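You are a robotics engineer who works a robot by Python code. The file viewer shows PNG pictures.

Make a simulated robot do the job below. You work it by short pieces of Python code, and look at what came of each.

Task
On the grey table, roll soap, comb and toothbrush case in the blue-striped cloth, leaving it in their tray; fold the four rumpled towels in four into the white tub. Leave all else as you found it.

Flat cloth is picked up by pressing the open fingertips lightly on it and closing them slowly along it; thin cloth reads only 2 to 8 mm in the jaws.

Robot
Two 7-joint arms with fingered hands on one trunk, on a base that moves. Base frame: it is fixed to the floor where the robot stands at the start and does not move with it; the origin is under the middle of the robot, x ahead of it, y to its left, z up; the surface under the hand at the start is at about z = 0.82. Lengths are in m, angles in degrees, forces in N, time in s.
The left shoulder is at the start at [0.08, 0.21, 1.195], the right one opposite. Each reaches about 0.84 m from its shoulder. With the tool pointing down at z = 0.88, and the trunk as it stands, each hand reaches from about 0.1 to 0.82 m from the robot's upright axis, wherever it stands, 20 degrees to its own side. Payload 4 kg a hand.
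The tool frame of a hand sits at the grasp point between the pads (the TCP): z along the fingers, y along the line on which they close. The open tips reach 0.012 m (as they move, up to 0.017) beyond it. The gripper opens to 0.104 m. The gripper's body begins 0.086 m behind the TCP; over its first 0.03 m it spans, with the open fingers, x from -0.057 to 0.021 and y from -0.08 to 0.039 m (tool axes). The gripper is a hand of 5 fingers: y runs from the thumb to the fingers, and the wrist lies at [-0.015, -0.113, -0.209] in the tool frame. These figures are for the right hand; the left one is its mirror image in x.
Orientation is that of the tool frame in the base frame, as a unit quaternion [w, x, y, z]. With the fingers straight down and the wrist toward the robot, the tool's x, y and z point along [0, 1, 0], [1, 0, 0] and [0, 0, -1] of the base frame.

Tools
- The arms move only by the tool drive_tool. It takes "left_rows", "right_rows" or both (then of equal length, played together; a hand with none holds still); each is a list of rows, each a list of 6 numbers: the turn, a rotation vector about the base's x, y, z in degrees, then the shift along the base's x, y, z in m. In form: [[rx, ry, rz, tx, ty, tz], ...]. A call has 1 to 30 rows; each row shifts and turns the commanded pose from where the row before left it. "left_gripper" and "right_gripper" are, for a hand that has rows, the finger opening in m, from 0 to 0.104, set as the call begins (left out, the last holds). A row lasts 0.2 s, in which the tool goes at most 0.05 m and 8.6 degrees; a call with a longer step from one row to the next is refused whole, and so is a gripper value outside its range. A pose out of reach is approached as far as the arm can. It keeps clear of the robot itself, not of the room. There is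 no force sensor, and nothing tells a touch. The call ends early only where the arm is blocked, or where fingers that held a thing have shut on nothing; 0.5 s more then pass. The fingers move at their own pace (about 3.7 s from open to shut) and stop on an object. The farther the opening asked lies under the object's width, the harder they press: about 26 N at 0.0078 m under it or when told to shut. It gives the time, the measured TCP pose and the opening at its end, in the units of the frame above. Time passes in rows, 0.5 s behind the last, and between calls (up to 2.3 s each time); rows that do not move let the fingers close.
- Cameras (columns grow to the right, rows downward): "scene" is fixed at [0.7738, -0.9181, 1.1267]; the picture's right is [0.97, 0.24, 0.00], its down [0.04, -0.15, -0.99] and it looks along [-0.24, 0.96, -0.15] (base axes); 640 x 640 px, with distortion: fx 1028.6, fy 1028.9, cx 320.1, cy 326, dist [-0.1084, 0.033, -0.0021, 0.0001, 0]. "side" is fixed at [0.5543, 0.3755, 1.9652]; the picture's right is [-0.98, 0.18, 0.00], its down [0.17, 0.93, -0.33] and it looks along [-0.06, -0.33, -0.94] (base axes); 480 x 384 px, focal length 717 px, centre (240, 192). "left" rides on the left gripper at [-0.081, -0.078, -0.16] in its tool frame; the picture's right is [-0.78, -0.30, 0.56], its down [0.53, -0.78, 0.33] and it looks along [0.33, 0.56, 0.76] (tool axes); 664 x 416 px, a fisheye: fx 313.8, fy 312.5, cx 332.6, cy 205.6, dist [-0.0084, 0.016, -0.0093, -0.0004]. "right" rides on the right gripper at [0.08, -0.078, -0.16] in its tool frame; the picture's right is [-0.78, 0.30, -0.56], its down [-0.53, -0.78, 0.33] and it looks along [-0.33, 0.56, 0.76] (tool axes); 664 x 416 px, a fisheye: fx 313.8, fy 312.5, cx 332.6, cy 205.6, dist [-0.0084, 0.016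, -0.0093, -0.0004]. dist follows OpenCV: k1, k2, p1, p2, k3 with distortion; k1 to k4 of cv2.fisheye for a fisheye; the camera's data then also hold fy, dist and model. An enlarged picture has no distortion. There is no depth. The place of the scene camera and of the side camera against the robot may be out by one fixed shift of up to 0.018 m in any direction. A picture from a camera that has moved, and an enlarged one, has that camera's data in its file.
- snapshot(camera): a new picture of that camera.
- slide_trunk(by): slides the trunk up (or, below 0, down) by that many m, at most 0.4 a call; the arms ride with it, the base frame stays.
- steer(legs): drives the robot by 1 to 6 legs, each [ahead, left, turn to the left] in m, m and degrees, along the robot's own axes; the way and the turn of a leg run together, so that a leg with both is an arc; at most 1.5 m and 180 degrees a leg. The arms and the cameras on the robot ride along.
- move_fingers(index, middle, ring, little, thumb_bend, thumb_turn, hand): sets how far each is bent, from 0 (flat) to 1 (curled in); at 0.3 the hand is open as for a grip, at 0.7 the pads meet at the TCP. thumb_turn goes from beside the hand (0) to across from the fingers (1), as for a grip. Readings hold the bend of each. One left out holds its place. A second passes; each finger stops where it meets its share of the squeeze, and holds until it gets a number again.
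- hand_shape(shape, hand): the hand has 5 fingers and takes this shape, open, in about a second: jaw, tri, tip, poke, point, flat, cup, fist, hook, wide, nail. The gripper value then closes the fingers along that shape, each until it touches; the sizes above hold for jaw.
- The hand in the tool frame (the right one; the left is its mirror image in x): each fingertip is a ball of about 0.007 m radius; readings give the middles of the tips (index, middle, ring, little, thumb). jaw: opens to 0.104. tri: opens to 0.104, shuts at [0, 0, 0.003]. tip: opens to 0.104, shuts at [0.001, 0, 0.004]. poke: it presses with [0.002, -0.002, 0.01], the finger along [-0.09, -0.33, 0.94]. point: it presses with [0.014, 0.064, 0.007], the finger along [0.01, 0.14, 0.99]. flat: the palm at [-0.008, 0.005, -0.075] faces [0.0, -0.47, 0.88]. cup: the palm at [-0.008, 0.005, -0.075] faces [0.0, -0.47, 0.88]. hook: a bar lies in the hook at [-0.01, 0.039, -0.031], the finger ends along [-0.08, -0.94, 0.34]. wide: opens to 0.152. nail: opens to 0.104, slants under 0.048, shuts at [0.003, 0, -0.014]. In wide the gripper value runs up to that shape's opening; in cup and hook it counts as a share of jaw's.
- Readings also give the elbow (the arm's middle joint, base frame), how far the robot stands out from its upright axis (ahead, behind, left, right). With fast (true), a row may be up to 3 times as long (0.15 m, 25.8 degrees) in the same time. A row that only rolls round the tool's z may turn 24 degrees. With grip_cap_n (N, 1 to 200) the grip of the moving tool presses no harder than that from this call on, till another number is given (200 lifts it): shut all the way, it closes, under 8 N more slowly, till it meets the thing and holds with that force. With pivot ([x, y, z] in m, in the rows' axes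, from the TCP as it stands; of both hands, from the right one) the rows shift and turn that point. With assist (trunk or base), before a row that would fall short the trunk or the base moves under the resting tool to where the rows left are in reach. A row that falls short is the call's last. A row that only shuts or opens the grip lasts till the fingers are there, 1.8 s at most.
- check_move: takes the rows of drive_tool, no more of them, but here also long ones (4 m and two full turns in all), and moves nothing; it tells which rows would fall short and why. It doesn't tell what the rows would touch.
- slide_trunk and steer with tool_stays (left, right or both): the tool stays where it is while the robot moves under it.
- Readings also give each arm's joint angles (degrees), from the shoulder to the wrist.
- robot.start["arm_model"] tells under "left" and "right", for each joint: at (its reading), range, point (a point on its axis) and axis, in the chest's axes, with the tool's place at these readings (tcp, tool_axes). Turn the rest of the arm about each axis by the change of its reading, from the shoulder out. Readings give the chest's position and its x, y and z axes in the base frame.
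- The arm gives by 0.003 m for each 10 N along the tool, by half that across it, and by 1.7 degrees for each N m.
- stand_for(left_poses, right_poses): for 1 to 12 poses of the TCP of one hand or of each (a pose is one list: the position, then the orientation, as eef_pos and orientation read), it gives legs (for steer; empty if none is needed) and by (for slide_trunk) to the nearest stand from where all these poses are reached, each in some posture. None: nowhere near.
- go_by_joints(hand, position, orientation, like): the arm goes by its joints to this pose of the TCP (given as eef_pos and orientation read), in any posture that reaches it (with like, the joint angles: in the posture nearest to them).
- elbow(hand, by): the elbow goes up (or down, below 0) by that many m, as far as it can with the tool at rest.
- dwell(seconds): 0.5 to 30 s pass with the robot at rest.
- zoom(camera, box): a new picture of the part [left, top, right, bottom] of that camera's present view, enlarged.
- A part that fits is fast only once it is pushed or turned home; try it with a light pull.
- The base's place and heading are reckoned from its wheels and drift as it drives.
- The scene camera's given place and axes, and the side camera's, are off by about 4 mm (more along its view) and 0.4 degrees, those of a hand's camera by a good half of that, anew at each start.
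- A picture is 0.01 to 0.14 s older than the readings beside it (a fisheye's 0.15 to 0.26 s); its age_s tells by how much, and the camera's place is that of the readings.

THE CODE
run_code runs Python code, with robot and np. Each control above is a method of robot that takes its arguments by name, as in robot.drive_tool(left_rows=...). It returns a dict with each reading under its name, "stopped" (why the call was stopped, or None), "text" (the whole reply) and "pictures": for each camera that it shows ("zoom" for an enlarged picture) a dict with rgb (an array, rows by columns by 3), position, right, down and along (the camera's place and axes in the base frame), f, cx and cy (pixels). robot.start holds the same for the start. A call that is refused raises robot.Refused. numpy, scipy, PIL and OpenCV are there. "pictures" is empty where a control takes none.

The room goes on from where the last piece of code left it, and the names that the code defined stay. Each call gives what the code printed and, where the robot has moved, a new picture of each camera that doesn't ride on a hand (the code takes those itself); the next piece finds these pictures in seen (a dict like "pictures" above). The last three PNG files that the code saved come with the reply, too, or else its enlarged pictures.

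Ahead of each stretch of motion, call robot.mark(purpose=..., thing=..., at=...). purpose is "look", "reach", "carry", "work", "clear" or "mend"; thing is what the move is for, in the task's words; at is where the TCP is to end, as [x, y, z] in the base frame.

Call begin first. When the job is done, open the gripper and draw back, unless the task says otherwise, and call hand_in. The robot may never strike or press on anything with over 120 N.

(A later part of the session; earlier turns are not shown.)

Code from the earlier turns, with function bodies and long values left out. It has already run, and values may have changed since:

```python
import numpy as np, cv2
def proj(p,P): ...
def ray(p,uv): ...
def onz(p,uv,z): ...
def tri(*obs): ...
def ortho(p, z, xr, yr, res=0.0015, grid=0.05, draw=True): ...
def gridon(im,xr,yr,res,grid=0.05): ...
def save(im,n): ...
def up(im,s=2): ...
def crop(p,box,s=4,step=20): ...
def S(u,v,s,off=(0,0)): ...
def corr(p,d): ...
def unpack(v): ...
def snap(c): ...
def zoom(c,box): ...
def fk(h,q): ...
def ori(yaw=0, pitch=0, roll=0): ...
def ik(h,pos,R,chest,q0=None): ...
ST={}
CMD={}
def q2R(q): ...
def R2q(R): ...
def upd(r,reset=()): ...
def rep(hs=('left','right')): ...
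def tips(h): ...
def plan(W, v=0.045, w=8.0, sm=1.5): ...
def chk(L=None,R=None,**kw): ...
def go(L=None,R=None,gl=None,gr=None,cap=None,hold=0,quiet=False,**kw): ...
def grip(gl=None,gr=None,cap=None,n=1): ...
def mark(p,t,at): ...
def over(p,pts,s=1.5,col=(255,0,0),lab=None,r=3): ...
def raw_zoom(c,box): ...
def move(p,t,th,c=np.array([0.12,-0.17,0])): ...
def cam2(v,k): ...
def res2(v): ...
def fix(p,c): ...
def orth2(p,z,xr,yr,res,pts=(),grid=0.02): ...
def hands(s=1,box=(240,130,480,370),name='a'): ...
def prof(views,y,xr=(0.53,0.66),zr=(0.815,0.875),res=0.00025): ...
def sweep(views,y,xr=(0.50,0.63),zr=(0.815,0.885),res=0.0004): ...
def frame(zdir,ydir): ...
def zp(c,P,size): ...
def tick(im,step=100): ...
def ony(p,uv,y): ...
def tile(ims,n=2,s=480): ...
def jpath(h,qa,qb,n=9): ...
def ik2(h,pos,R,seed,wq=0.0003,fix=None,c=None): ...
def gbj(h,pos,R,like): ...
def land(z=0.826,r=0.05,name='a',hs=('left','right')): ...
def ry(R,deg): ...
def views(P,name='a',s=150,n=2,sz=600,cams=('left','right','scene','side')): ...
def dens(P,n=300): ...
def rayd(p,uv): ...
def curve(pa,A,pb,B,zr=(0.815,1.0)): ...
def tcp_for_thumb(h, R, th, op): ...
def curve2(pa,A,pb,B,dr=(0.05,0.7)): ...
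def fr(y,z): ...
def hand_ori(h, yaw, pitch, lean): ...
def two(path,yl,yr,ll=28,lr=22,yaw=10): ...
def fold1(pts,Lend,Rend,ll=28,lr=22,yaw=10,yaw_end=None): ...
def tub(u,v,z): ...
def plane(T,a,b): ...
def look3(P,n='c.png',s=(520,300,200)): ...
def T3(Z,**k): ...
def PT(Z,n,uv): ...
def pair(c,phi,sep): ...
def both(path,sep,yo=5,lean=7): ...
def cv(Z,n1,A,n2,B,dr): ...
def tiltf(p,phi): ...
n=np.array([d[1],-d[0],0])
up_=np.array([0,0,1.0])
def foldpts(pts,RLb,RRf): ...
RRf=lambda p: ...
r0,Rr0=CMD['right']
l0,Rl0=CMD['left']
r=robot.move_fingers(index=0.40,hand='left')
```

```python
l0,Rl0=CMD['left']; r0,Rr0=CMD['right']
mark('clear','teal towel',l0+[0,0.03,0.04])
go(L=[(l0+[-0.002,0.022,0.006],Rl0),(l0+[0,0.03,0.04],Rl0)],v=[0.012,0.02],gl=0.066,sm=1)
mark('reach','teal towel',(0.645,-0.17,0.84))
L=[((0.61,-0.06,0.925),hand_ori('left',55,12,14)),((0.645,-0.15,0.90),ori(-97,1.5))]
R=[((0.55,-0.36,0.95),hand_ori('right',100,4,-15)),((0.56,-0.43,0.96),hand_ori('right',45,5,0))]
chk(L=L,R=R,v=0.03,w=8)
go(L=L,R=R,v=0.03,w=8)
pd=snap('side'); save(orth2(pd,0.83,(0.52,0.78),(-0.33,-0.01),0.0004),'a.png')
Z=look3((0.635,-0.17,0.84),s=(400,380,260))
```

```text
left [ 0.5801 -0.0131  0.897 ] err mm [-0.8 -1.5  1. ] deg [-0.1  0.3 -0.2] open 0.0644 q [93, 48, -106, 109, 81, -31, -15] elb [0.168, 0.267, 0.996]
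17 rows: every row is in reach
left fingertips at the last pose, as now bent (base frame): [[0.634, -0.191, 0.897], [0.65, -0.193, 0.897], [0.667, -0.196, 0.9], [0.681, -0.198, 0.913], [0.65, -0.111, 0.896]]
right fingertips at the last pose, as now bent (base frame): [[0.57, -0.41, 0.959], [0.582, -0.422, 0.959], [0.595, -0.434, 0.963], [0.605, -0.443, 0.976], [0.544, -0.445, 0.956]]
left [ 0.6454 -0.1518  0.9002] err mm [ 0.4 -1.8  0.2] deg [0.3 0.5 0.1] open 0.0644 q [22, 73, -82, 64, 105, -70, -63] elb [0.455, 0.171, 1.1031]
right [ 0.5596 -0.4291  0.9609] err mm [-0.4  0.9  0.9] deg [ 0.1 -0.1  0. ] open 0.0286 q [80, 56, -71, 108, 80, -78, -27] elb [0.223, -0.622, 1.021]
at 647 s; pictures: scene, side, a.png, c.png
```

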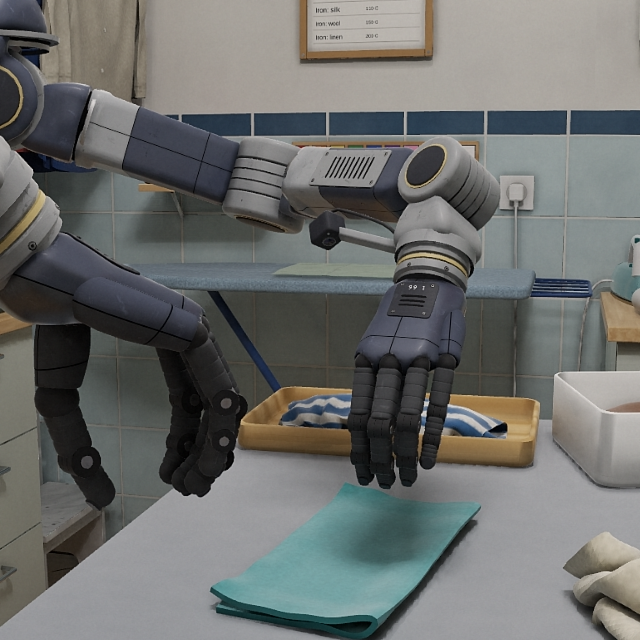

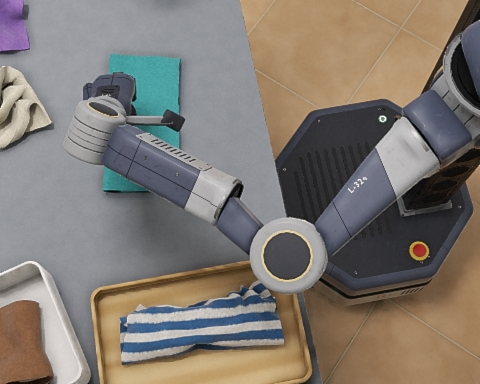

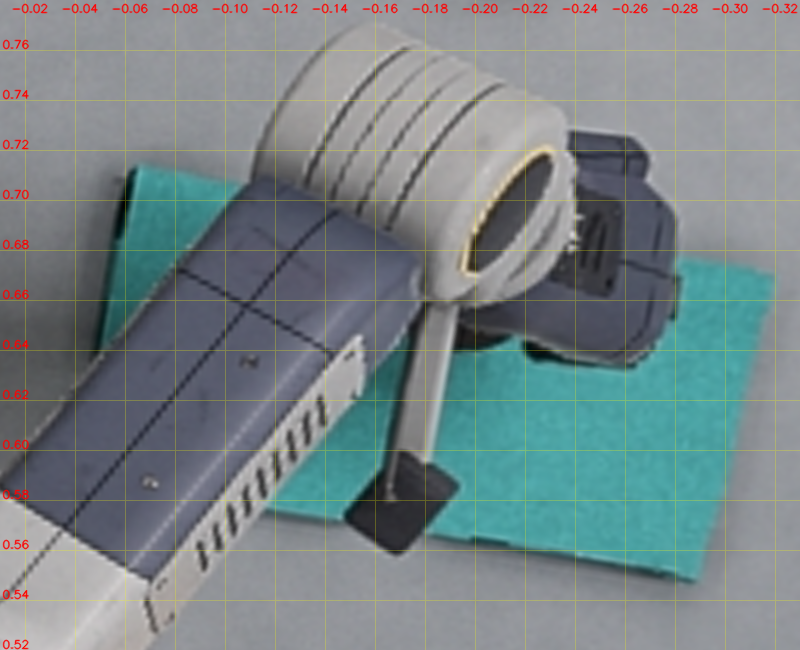

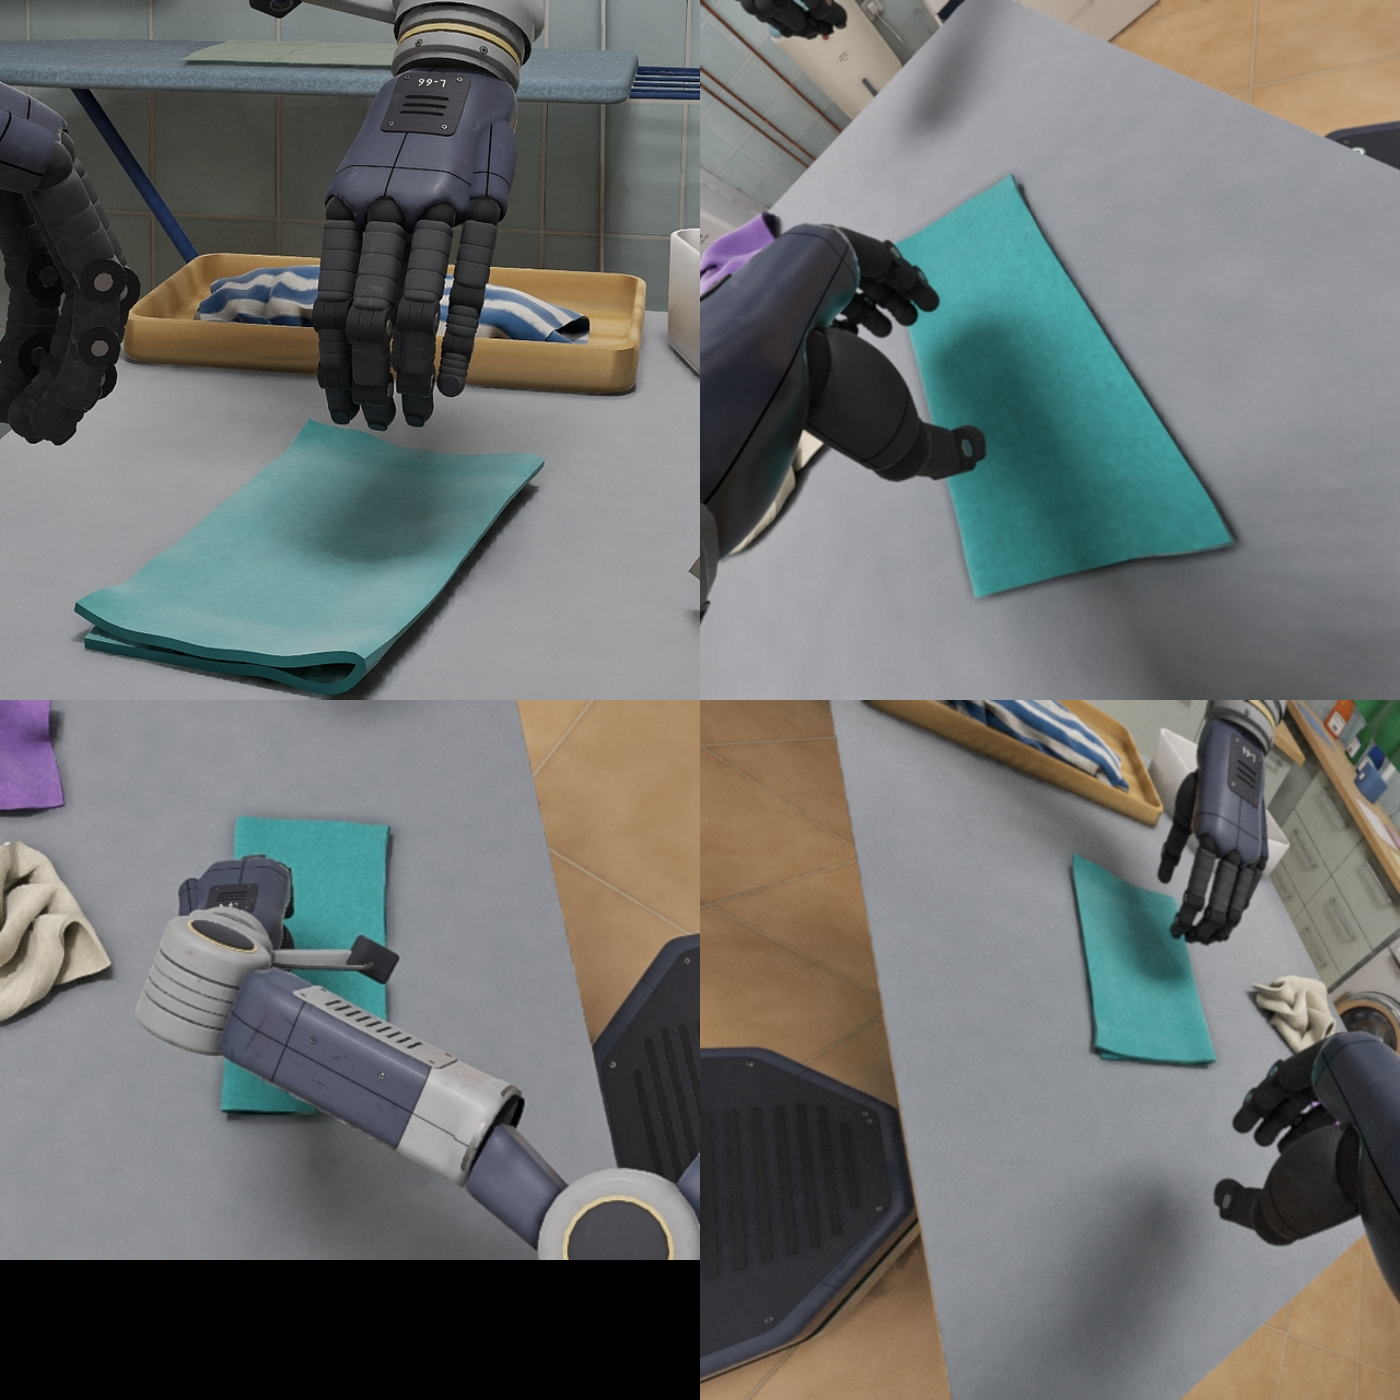

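```python
cs=np.array([onz(*PT(Z,'b',uv),0.832) for uv in [(974,597),(1232,543),(1013,175)]]); print(cs)
R2=ori(-99.5,1.5); P2=np.array([0.633,-0.174,0.8365])
go(L=[(P2+[0,0,0.02],R2),(P2,R2)],v=[0.02,0.008],hold=1,gl=0.074)
mark('work','teal towel',P2)
grip(gl=0.032,cap=22)
Z1=look3((0.62,-0.17,0.84),'b.png',s=(260,200,160))
```

```text
[[ 0.71681653 -0.06083909  0.832     ]
 [ 0.5896988  -0.03615749  0.832     ]
 [ 0.54747488 -0.28554961  0.832     ]]
left [ 0.6329 -0.1759  0.8383] err mm [-0.1 -1.9  1.8] deg [ 0.3  0.2 -0. ] open 0.072 q [19, 67, -85, 59, 103, -65, -68] elb [0.453, 0.149, 1.076]
left [ 0.6328 -0.1768  0.8381] err mm [-0.2 -2.8  1.6] deg [ 0.1  0.3 -0. ] open 0.023 q [18, 67, -84, 59, 103, -65, -69] elb [0.453, 0.149, 1.075]
at 651 s; pictures: scene, side, b.png
```

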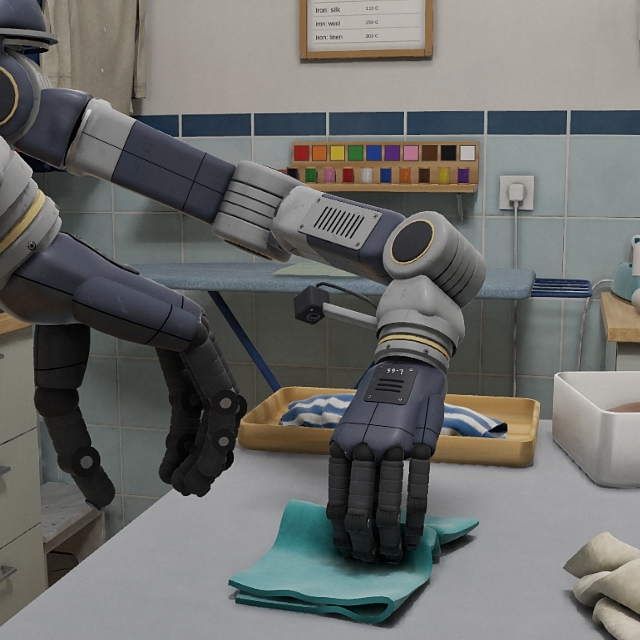

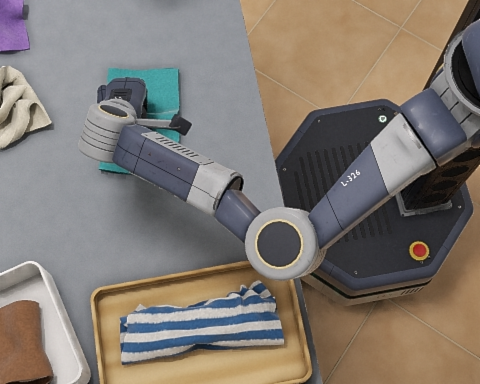

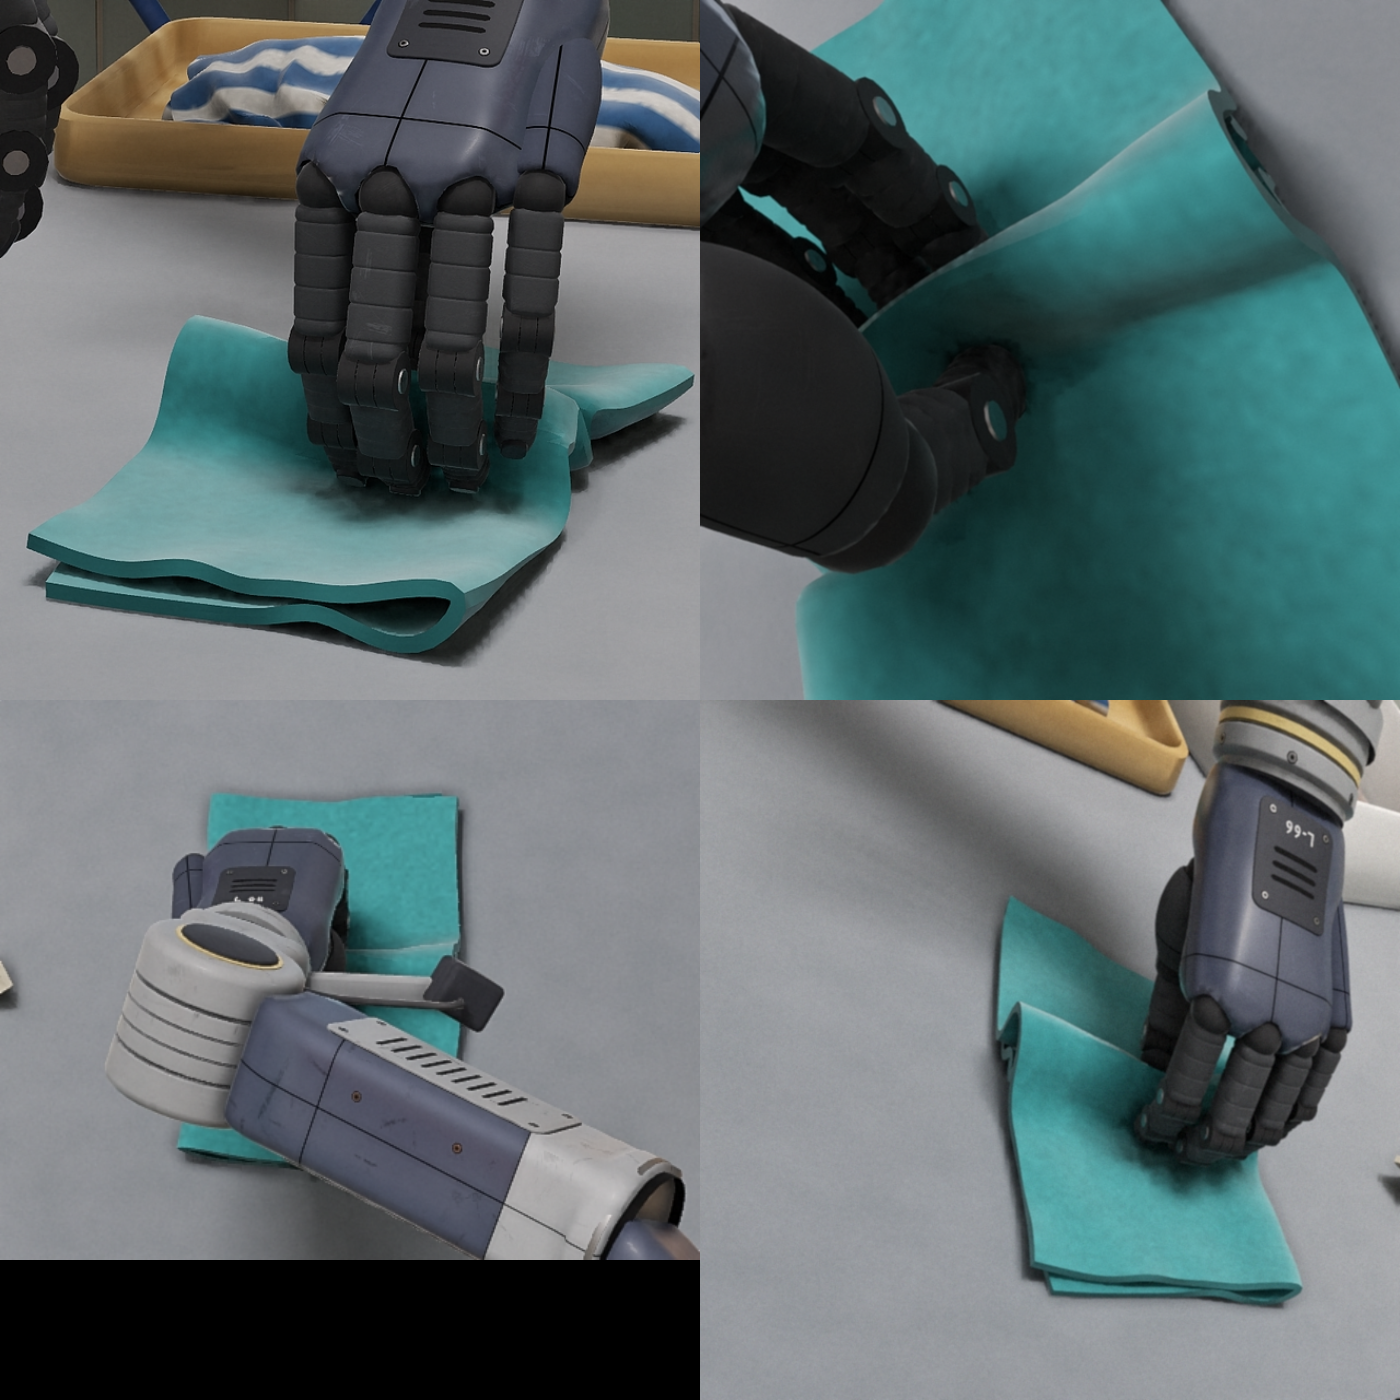

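```python
P=(0.567,-0.165,0.845)
zl=zp('left',P,80); zr=zp('right',P,60)
def br(im,g=0.6): return (255*(im/255.)**g).astype(np.uint8)
save(tile([br(zl['rgb']),br(zr['rgb'])],2,660),'a.png')
```

```text
at 651 s; pictures: a.png
```

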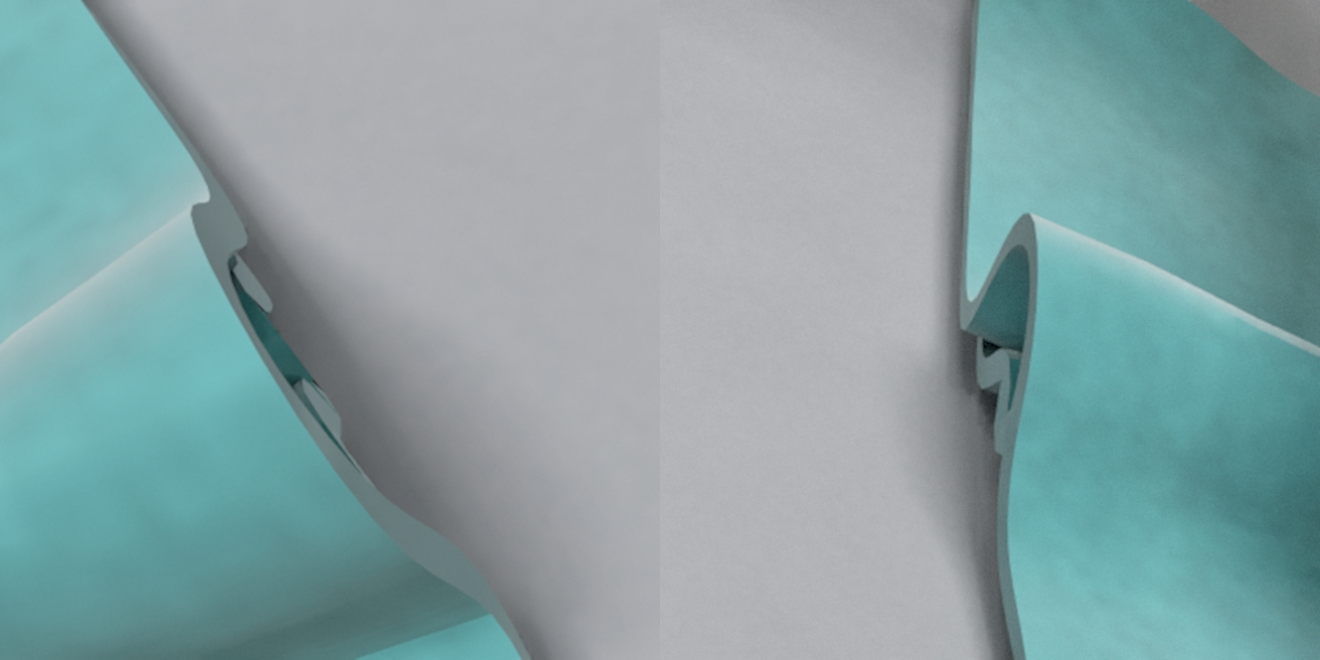

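```python
grip(gl=0.0,cap=22,n=3)
go(L=[(P2+[0,0,0.004],R2)],v=0.003,hold=4)
zl=zp('left',P,80); zr=zp('right',P,60); za=zp('scene',P2,240)
save(tile([br(zl['rgb']),br(zr['rgb']),za['rgb']],3,600),'a.png'); print(ST['left_fingertips'])
```

```text
left [ 0.6326 -0.1771  0.8386] err mm [-0.4 -3.1  2.1] deg [ 0.   0.3 -0.1] open 0.0104 q [18, 67, -84, 59, 103, -65, -69] elb [0.453, 0.149, 1.075]
left [ 0.6329 -0.1755  0.8406] err mm [-0.1 -1.5  0.1] deg [ 0.3  0.3 -0.1] open 0.0048 q [19, 67, -84, 60, 103, -66, -68] elb [0.453, 0.15, 1.077]
[[-0.0047, 0.0116, 0.0049], [0.0122, 0.0098, 0.004], [0.0278, 0.0062, 0.0008], [0.042, 0.0051, -0.0125], [-0.0004, -0.009, 0.0014]]
at 654 s; pictures: scene, side, a.png
```

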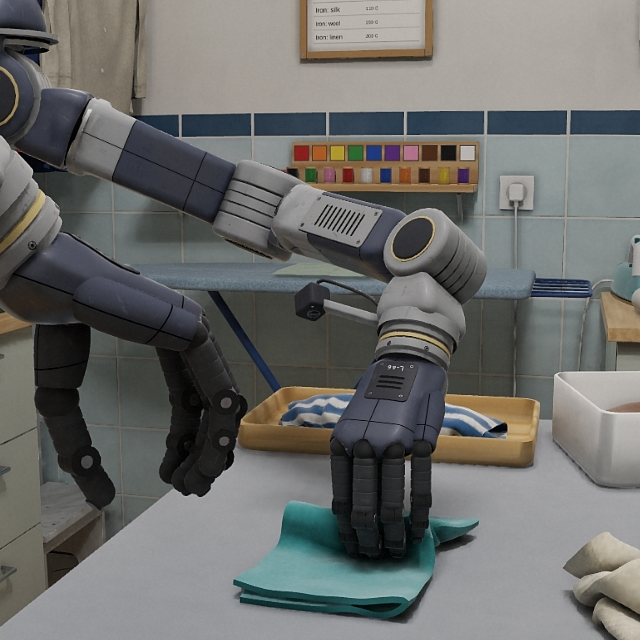

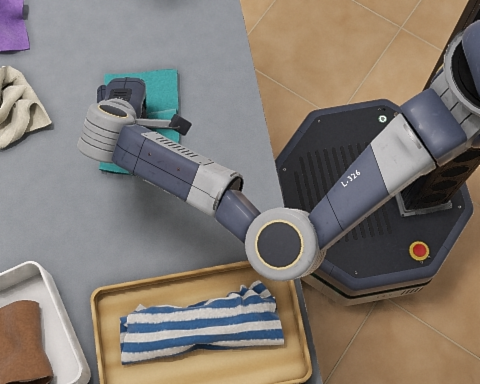

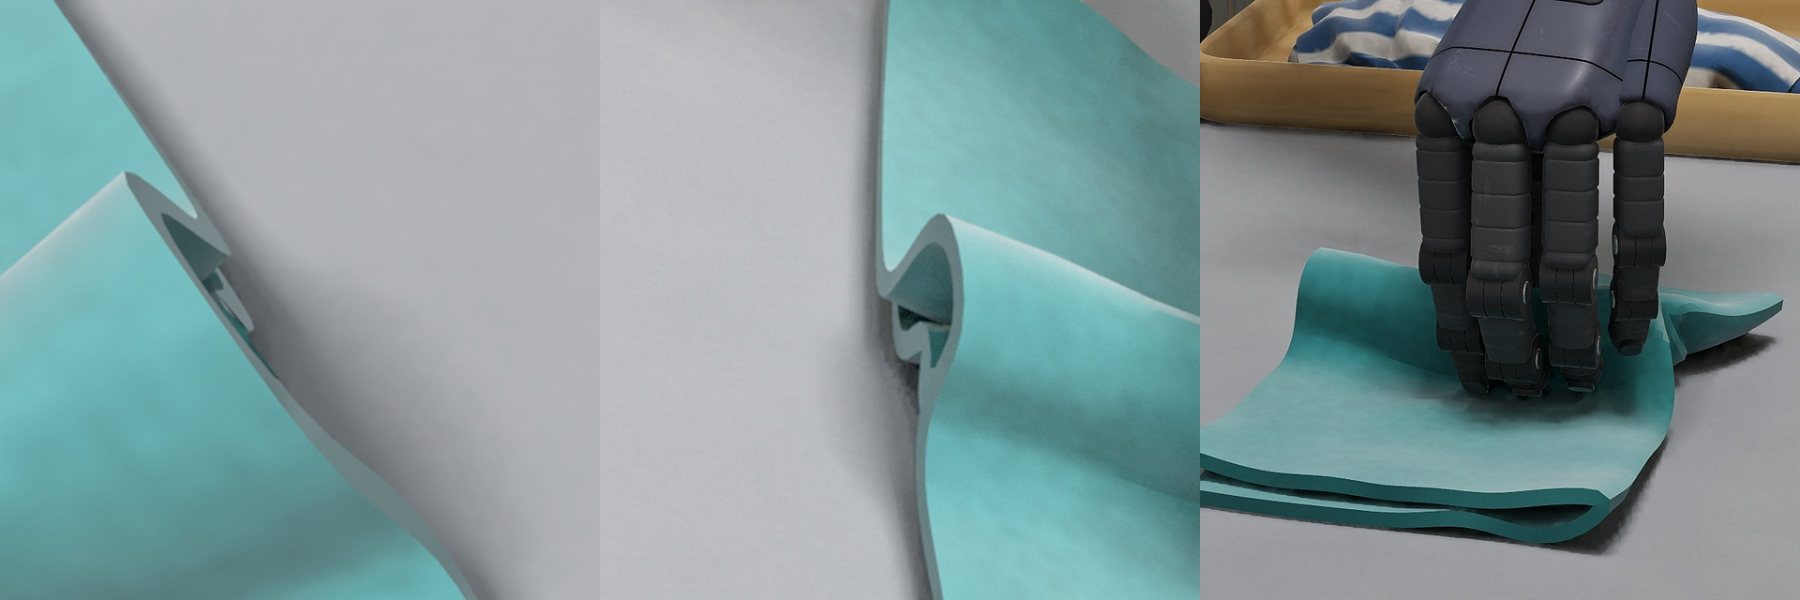

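```python
go(L=[(P2+[0,0,0.034],R2)],v=0.008,hold=1)
P=(0.567,-0.165,0.855)
zl=zp('left',P,110); zr=zp('right',P,80); za=zp('scene',P2+[0,0,0.02],240)
save(tile([br(zl['rgb']),br(zr['rgb']),za['rgb']],3,600),'a.png'); print(ST['left_fingertips'])
```

```text
left [ 0.6335 -0.1753  0.8705] err mm [ 0.5 -1.3  0. ] deg [ 0.3  0.3 -0. ] open 0.0028 q [20, 70, -84, 62, 104, -67, -65] elb [0.458, 0.155, 1.092]
[[-0.0053, 0.0112, 0.0047], [0.0118, 0.0089, 0.0036], [0.028, 0.0052, 0.0009], [0.0431, 0.0044, -0.0123], [-0.0011, -0.0094, 0.0016]]
at 656 s; pictures: scene, side, a.png
```

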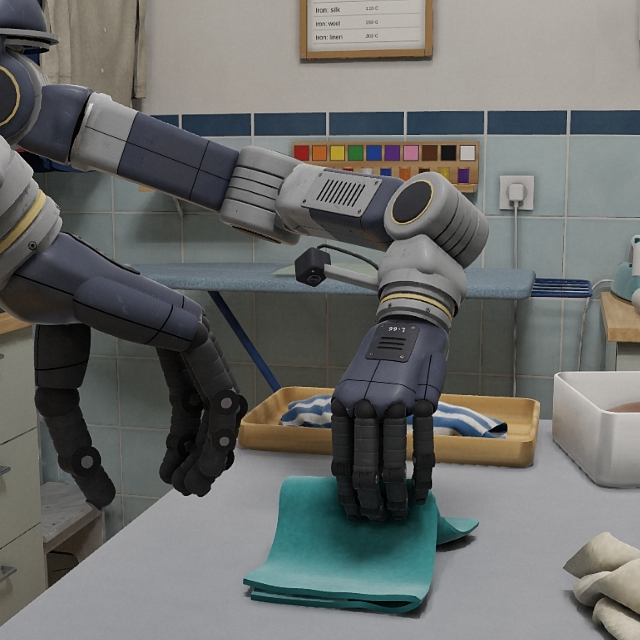

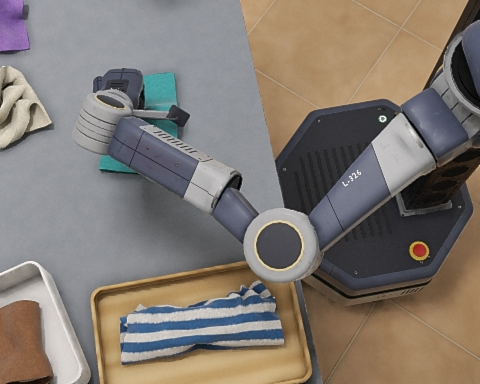

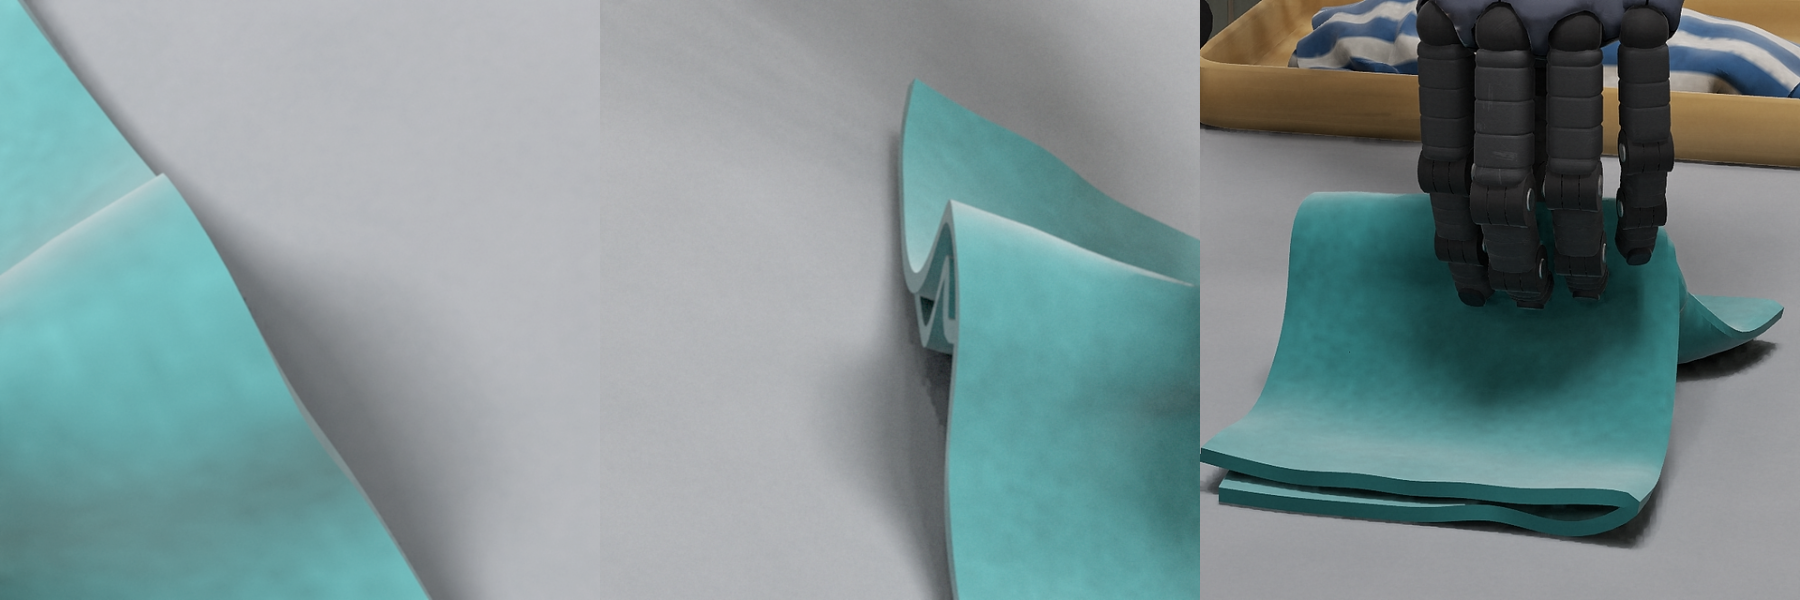

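```python
mark('mend','teal towel',P2+[0,0,0.01])
go(L=[(P2+[0,0,0.03],R2)],v=0.001,gl=0.034)
zr1=zp('right',P,80)
go(L=[(P2+[0,0,0.008],R2)],v=0.008)
zr2=zp('right',P,80); za=zp('scene',P2+[0,0,0.02],240)
save(tile([br(zr1['rgb']),br(zr2['rgb']),za['rgb']],3,600),'a.png')
```

```text
left [ 0.6328 -0.1755  0.8671] err mm [-0.2 -1.5  0.6] deg [ 0.3  0.3 -0. ] open 0.0344 q [20, 70, -84, 62, 104, -67, -66] elb [0.457, 0.155, 1.09]
left [ 0.6329 -0.1752  0.844 ] err mm [-0.1 -1.2 -0.5] deg [ 0.3  0.3 -0. ] open 0.0344 q [19, 68, -84, 60, 103, -66, -68] elb [0.454, 0.151, 1.078]
at 659 s; pictures: scene, side, a.png
```

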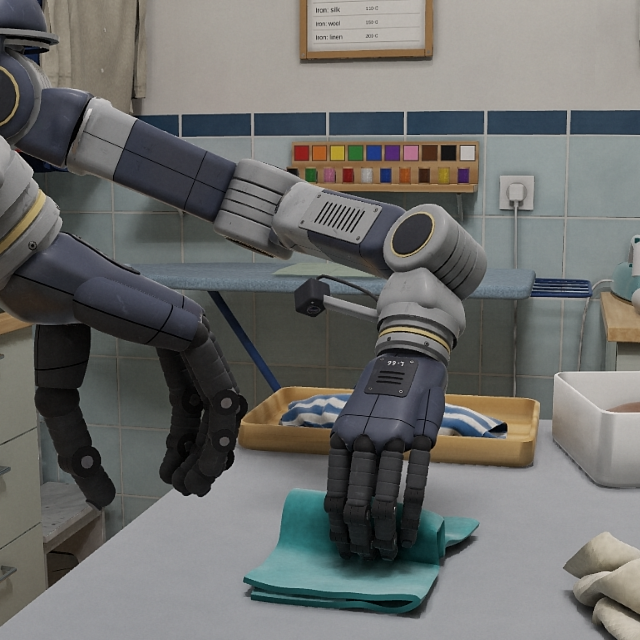

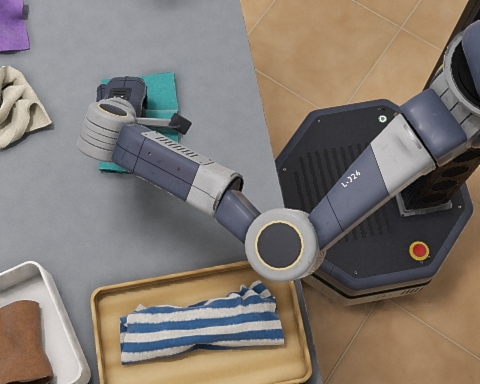

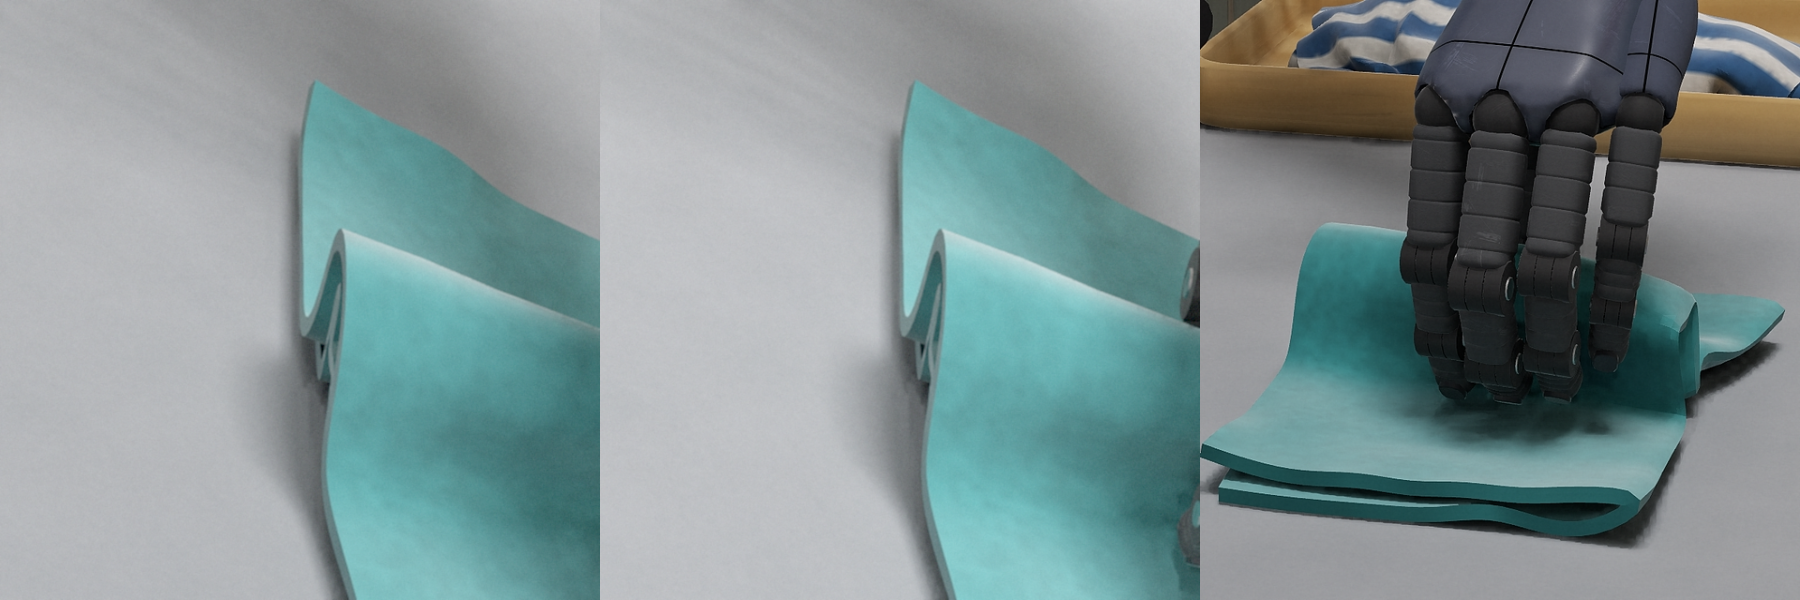

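```python
go(L=[(P2+[0,0,0.004],R2)],v=0.004,gl=0.0,cap=22,hold=7)
go(L=[(P2+[0,0,0.012],R2)],v=0.003,hold=3)
zl=zp('left',P,110); zr=zp('right',P,80); za=zp('scene',P2+[0,0,0.02],240)
save(tile([br(zl['rgb']),br(zr['rgb']),za['rgb']],3,600),'a.png'); print(ST['left_fingertips'])
```

```text
left [ 0.6328 -0.1754  0.8419] err mm [-0.2 -1.4  1.4] deg [ 0.3  0.2 -0. ] open 0.0006 q [19, 67, -84, 60, 103, -66, -68] elb [0.453, 0.15, 1.077]
left [ 0.6328 -0.176   0.8483] err mm [-0.2 -2.  -0.2] deg [ 0.3  0.3 -0.1] open 0.0 q [19, 68, -84, 60, 103, -66, -67] elb [0.454, 0.151, 1.079]
[[-0.0021, 0.0082, 0.0041], [0.0117, 0.0059, 0.0051], [0.0278, 0.0018, 0.0008], [0.0431, 0.0021, -0.0115], [0.0012, -0.0147, 0.0034]]
at 665 s; pictures: scene, side, a.png
```

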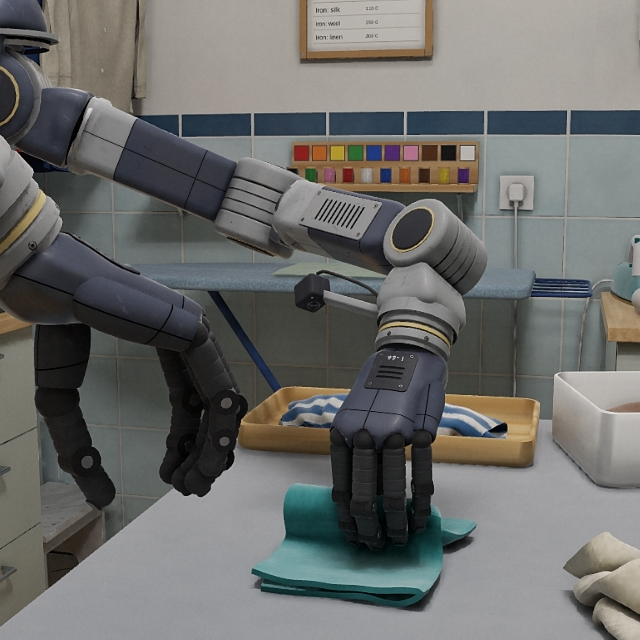

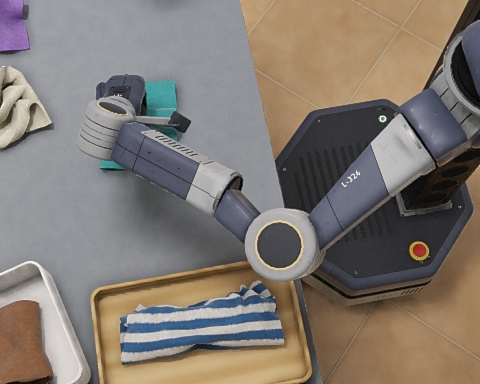

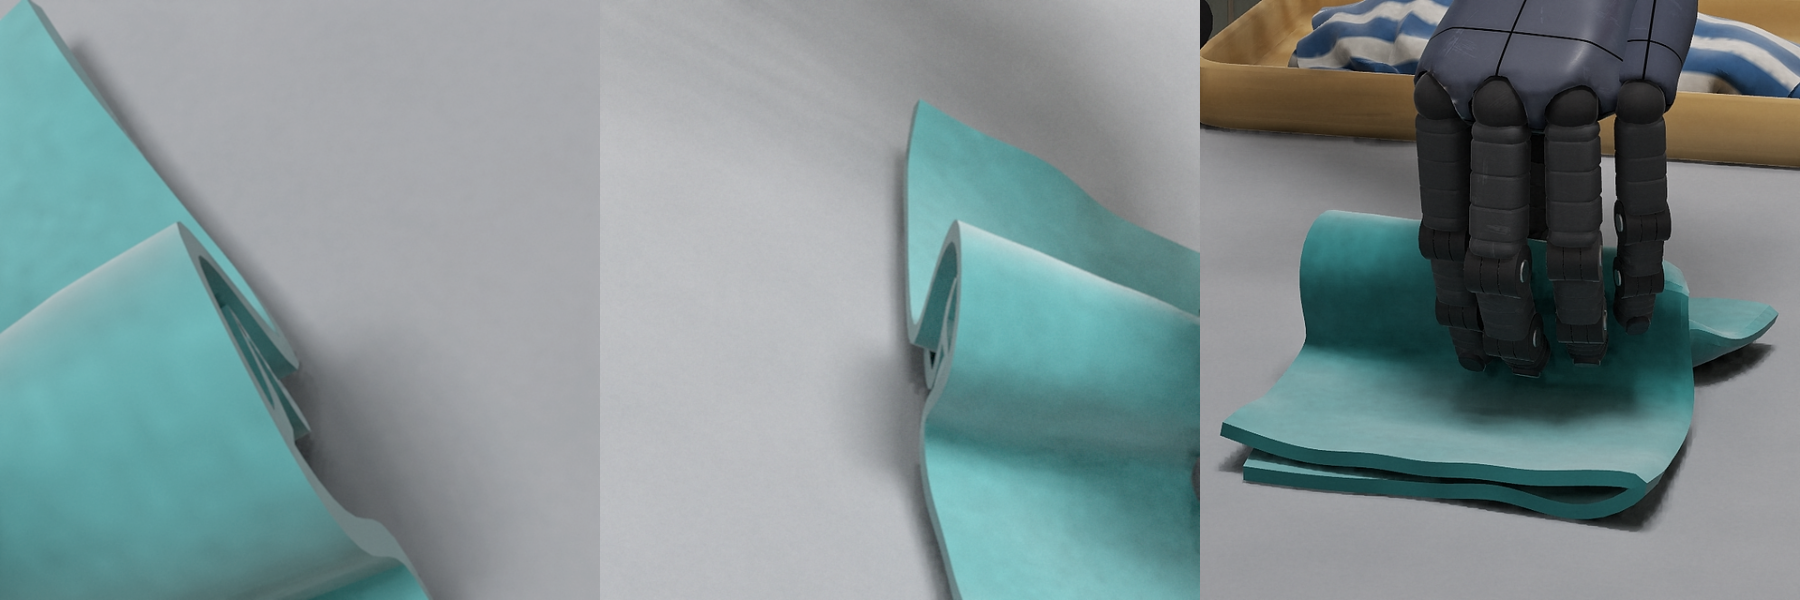

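```python
mark('carry','teal towel',tub(0.02,0,1.03))
go(L=[(P2+[0,0,0.075],R2)],v=0.012,hold=1)
P=(0.567,-0.165,0.875)
zl=zp('left',P,200); zr=zp('right',P,130); za=zp('scene',P2+[0,0,0.04],280)
save(tile([br(zl['rgb']),br(zr['rgb']),za['rgb']],3,600),'a.png'); print(ST['left_fingertips'])
```

```text
left [ 0.6327 -0.1753  0.9119] err mm [-0.3 -1.3  0.4] deg [ 0.3  0.3 -0.1] open 0.0 q [20, 74, -81, 65, 105, -70, -61] elb [0.462, 0.16, 1.109]
[[-0.0062, 0.0075, 0.0047], [0.0101, 0.0065, 0.0049], [0.0278, 0.0018, 0.0008], [0.0431, 0.0021, -0.0115], [0.0007, -0.0149, 0.0042]]
at 667 s; pictures: scene, side, a.png
```

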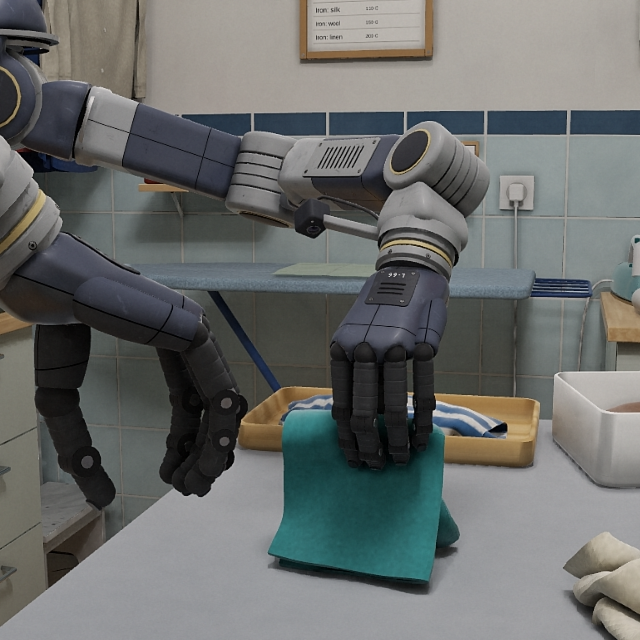

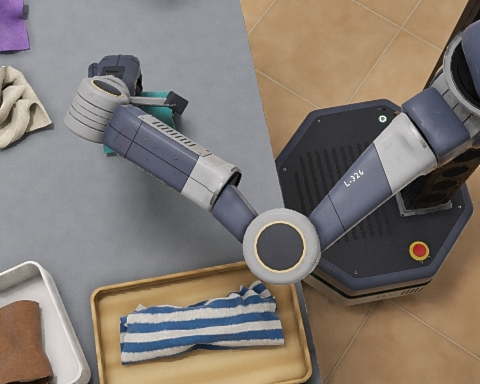

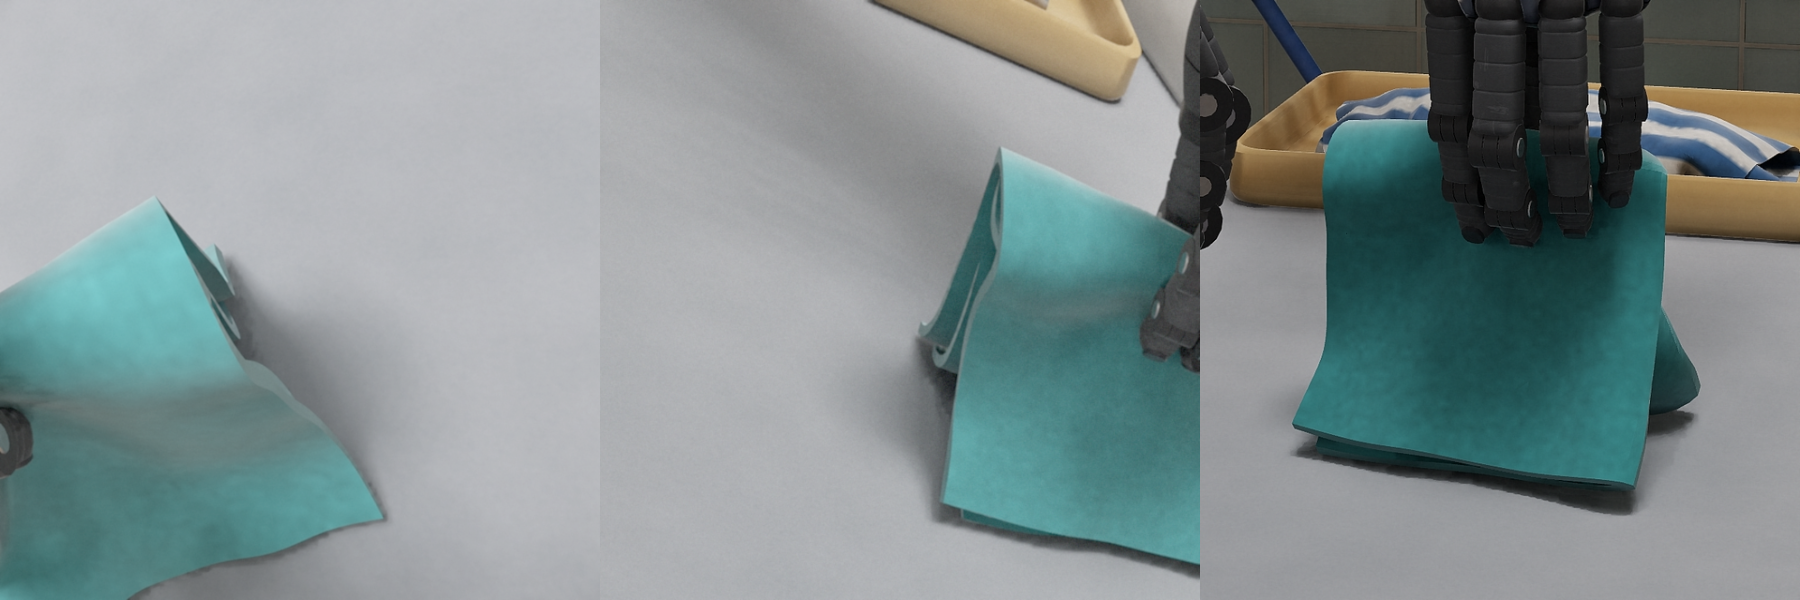

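```python
go(L=[((0.645,-0.16,0.96),ori(-92,3)),((0.70,-0.07,1.0),ori(-45,10)),((0.77,0.03,1.025),ori(0,16))],v=0.02,w=6,hold=3)
Z=look3((0.775,0.03,0.97),s=(240,260,130))
```

```text
left [0.7693 0.0285 1.0254] err mm [-0.7 -1.5  0.4] deg [-0.1  0.1 -0.3] open 0.0 q [44, 87, -86, 89, 46, -58, 55] elb [0.398, 0.267, 1.175]
at 673 s; pictures: scene, side, c.png
```

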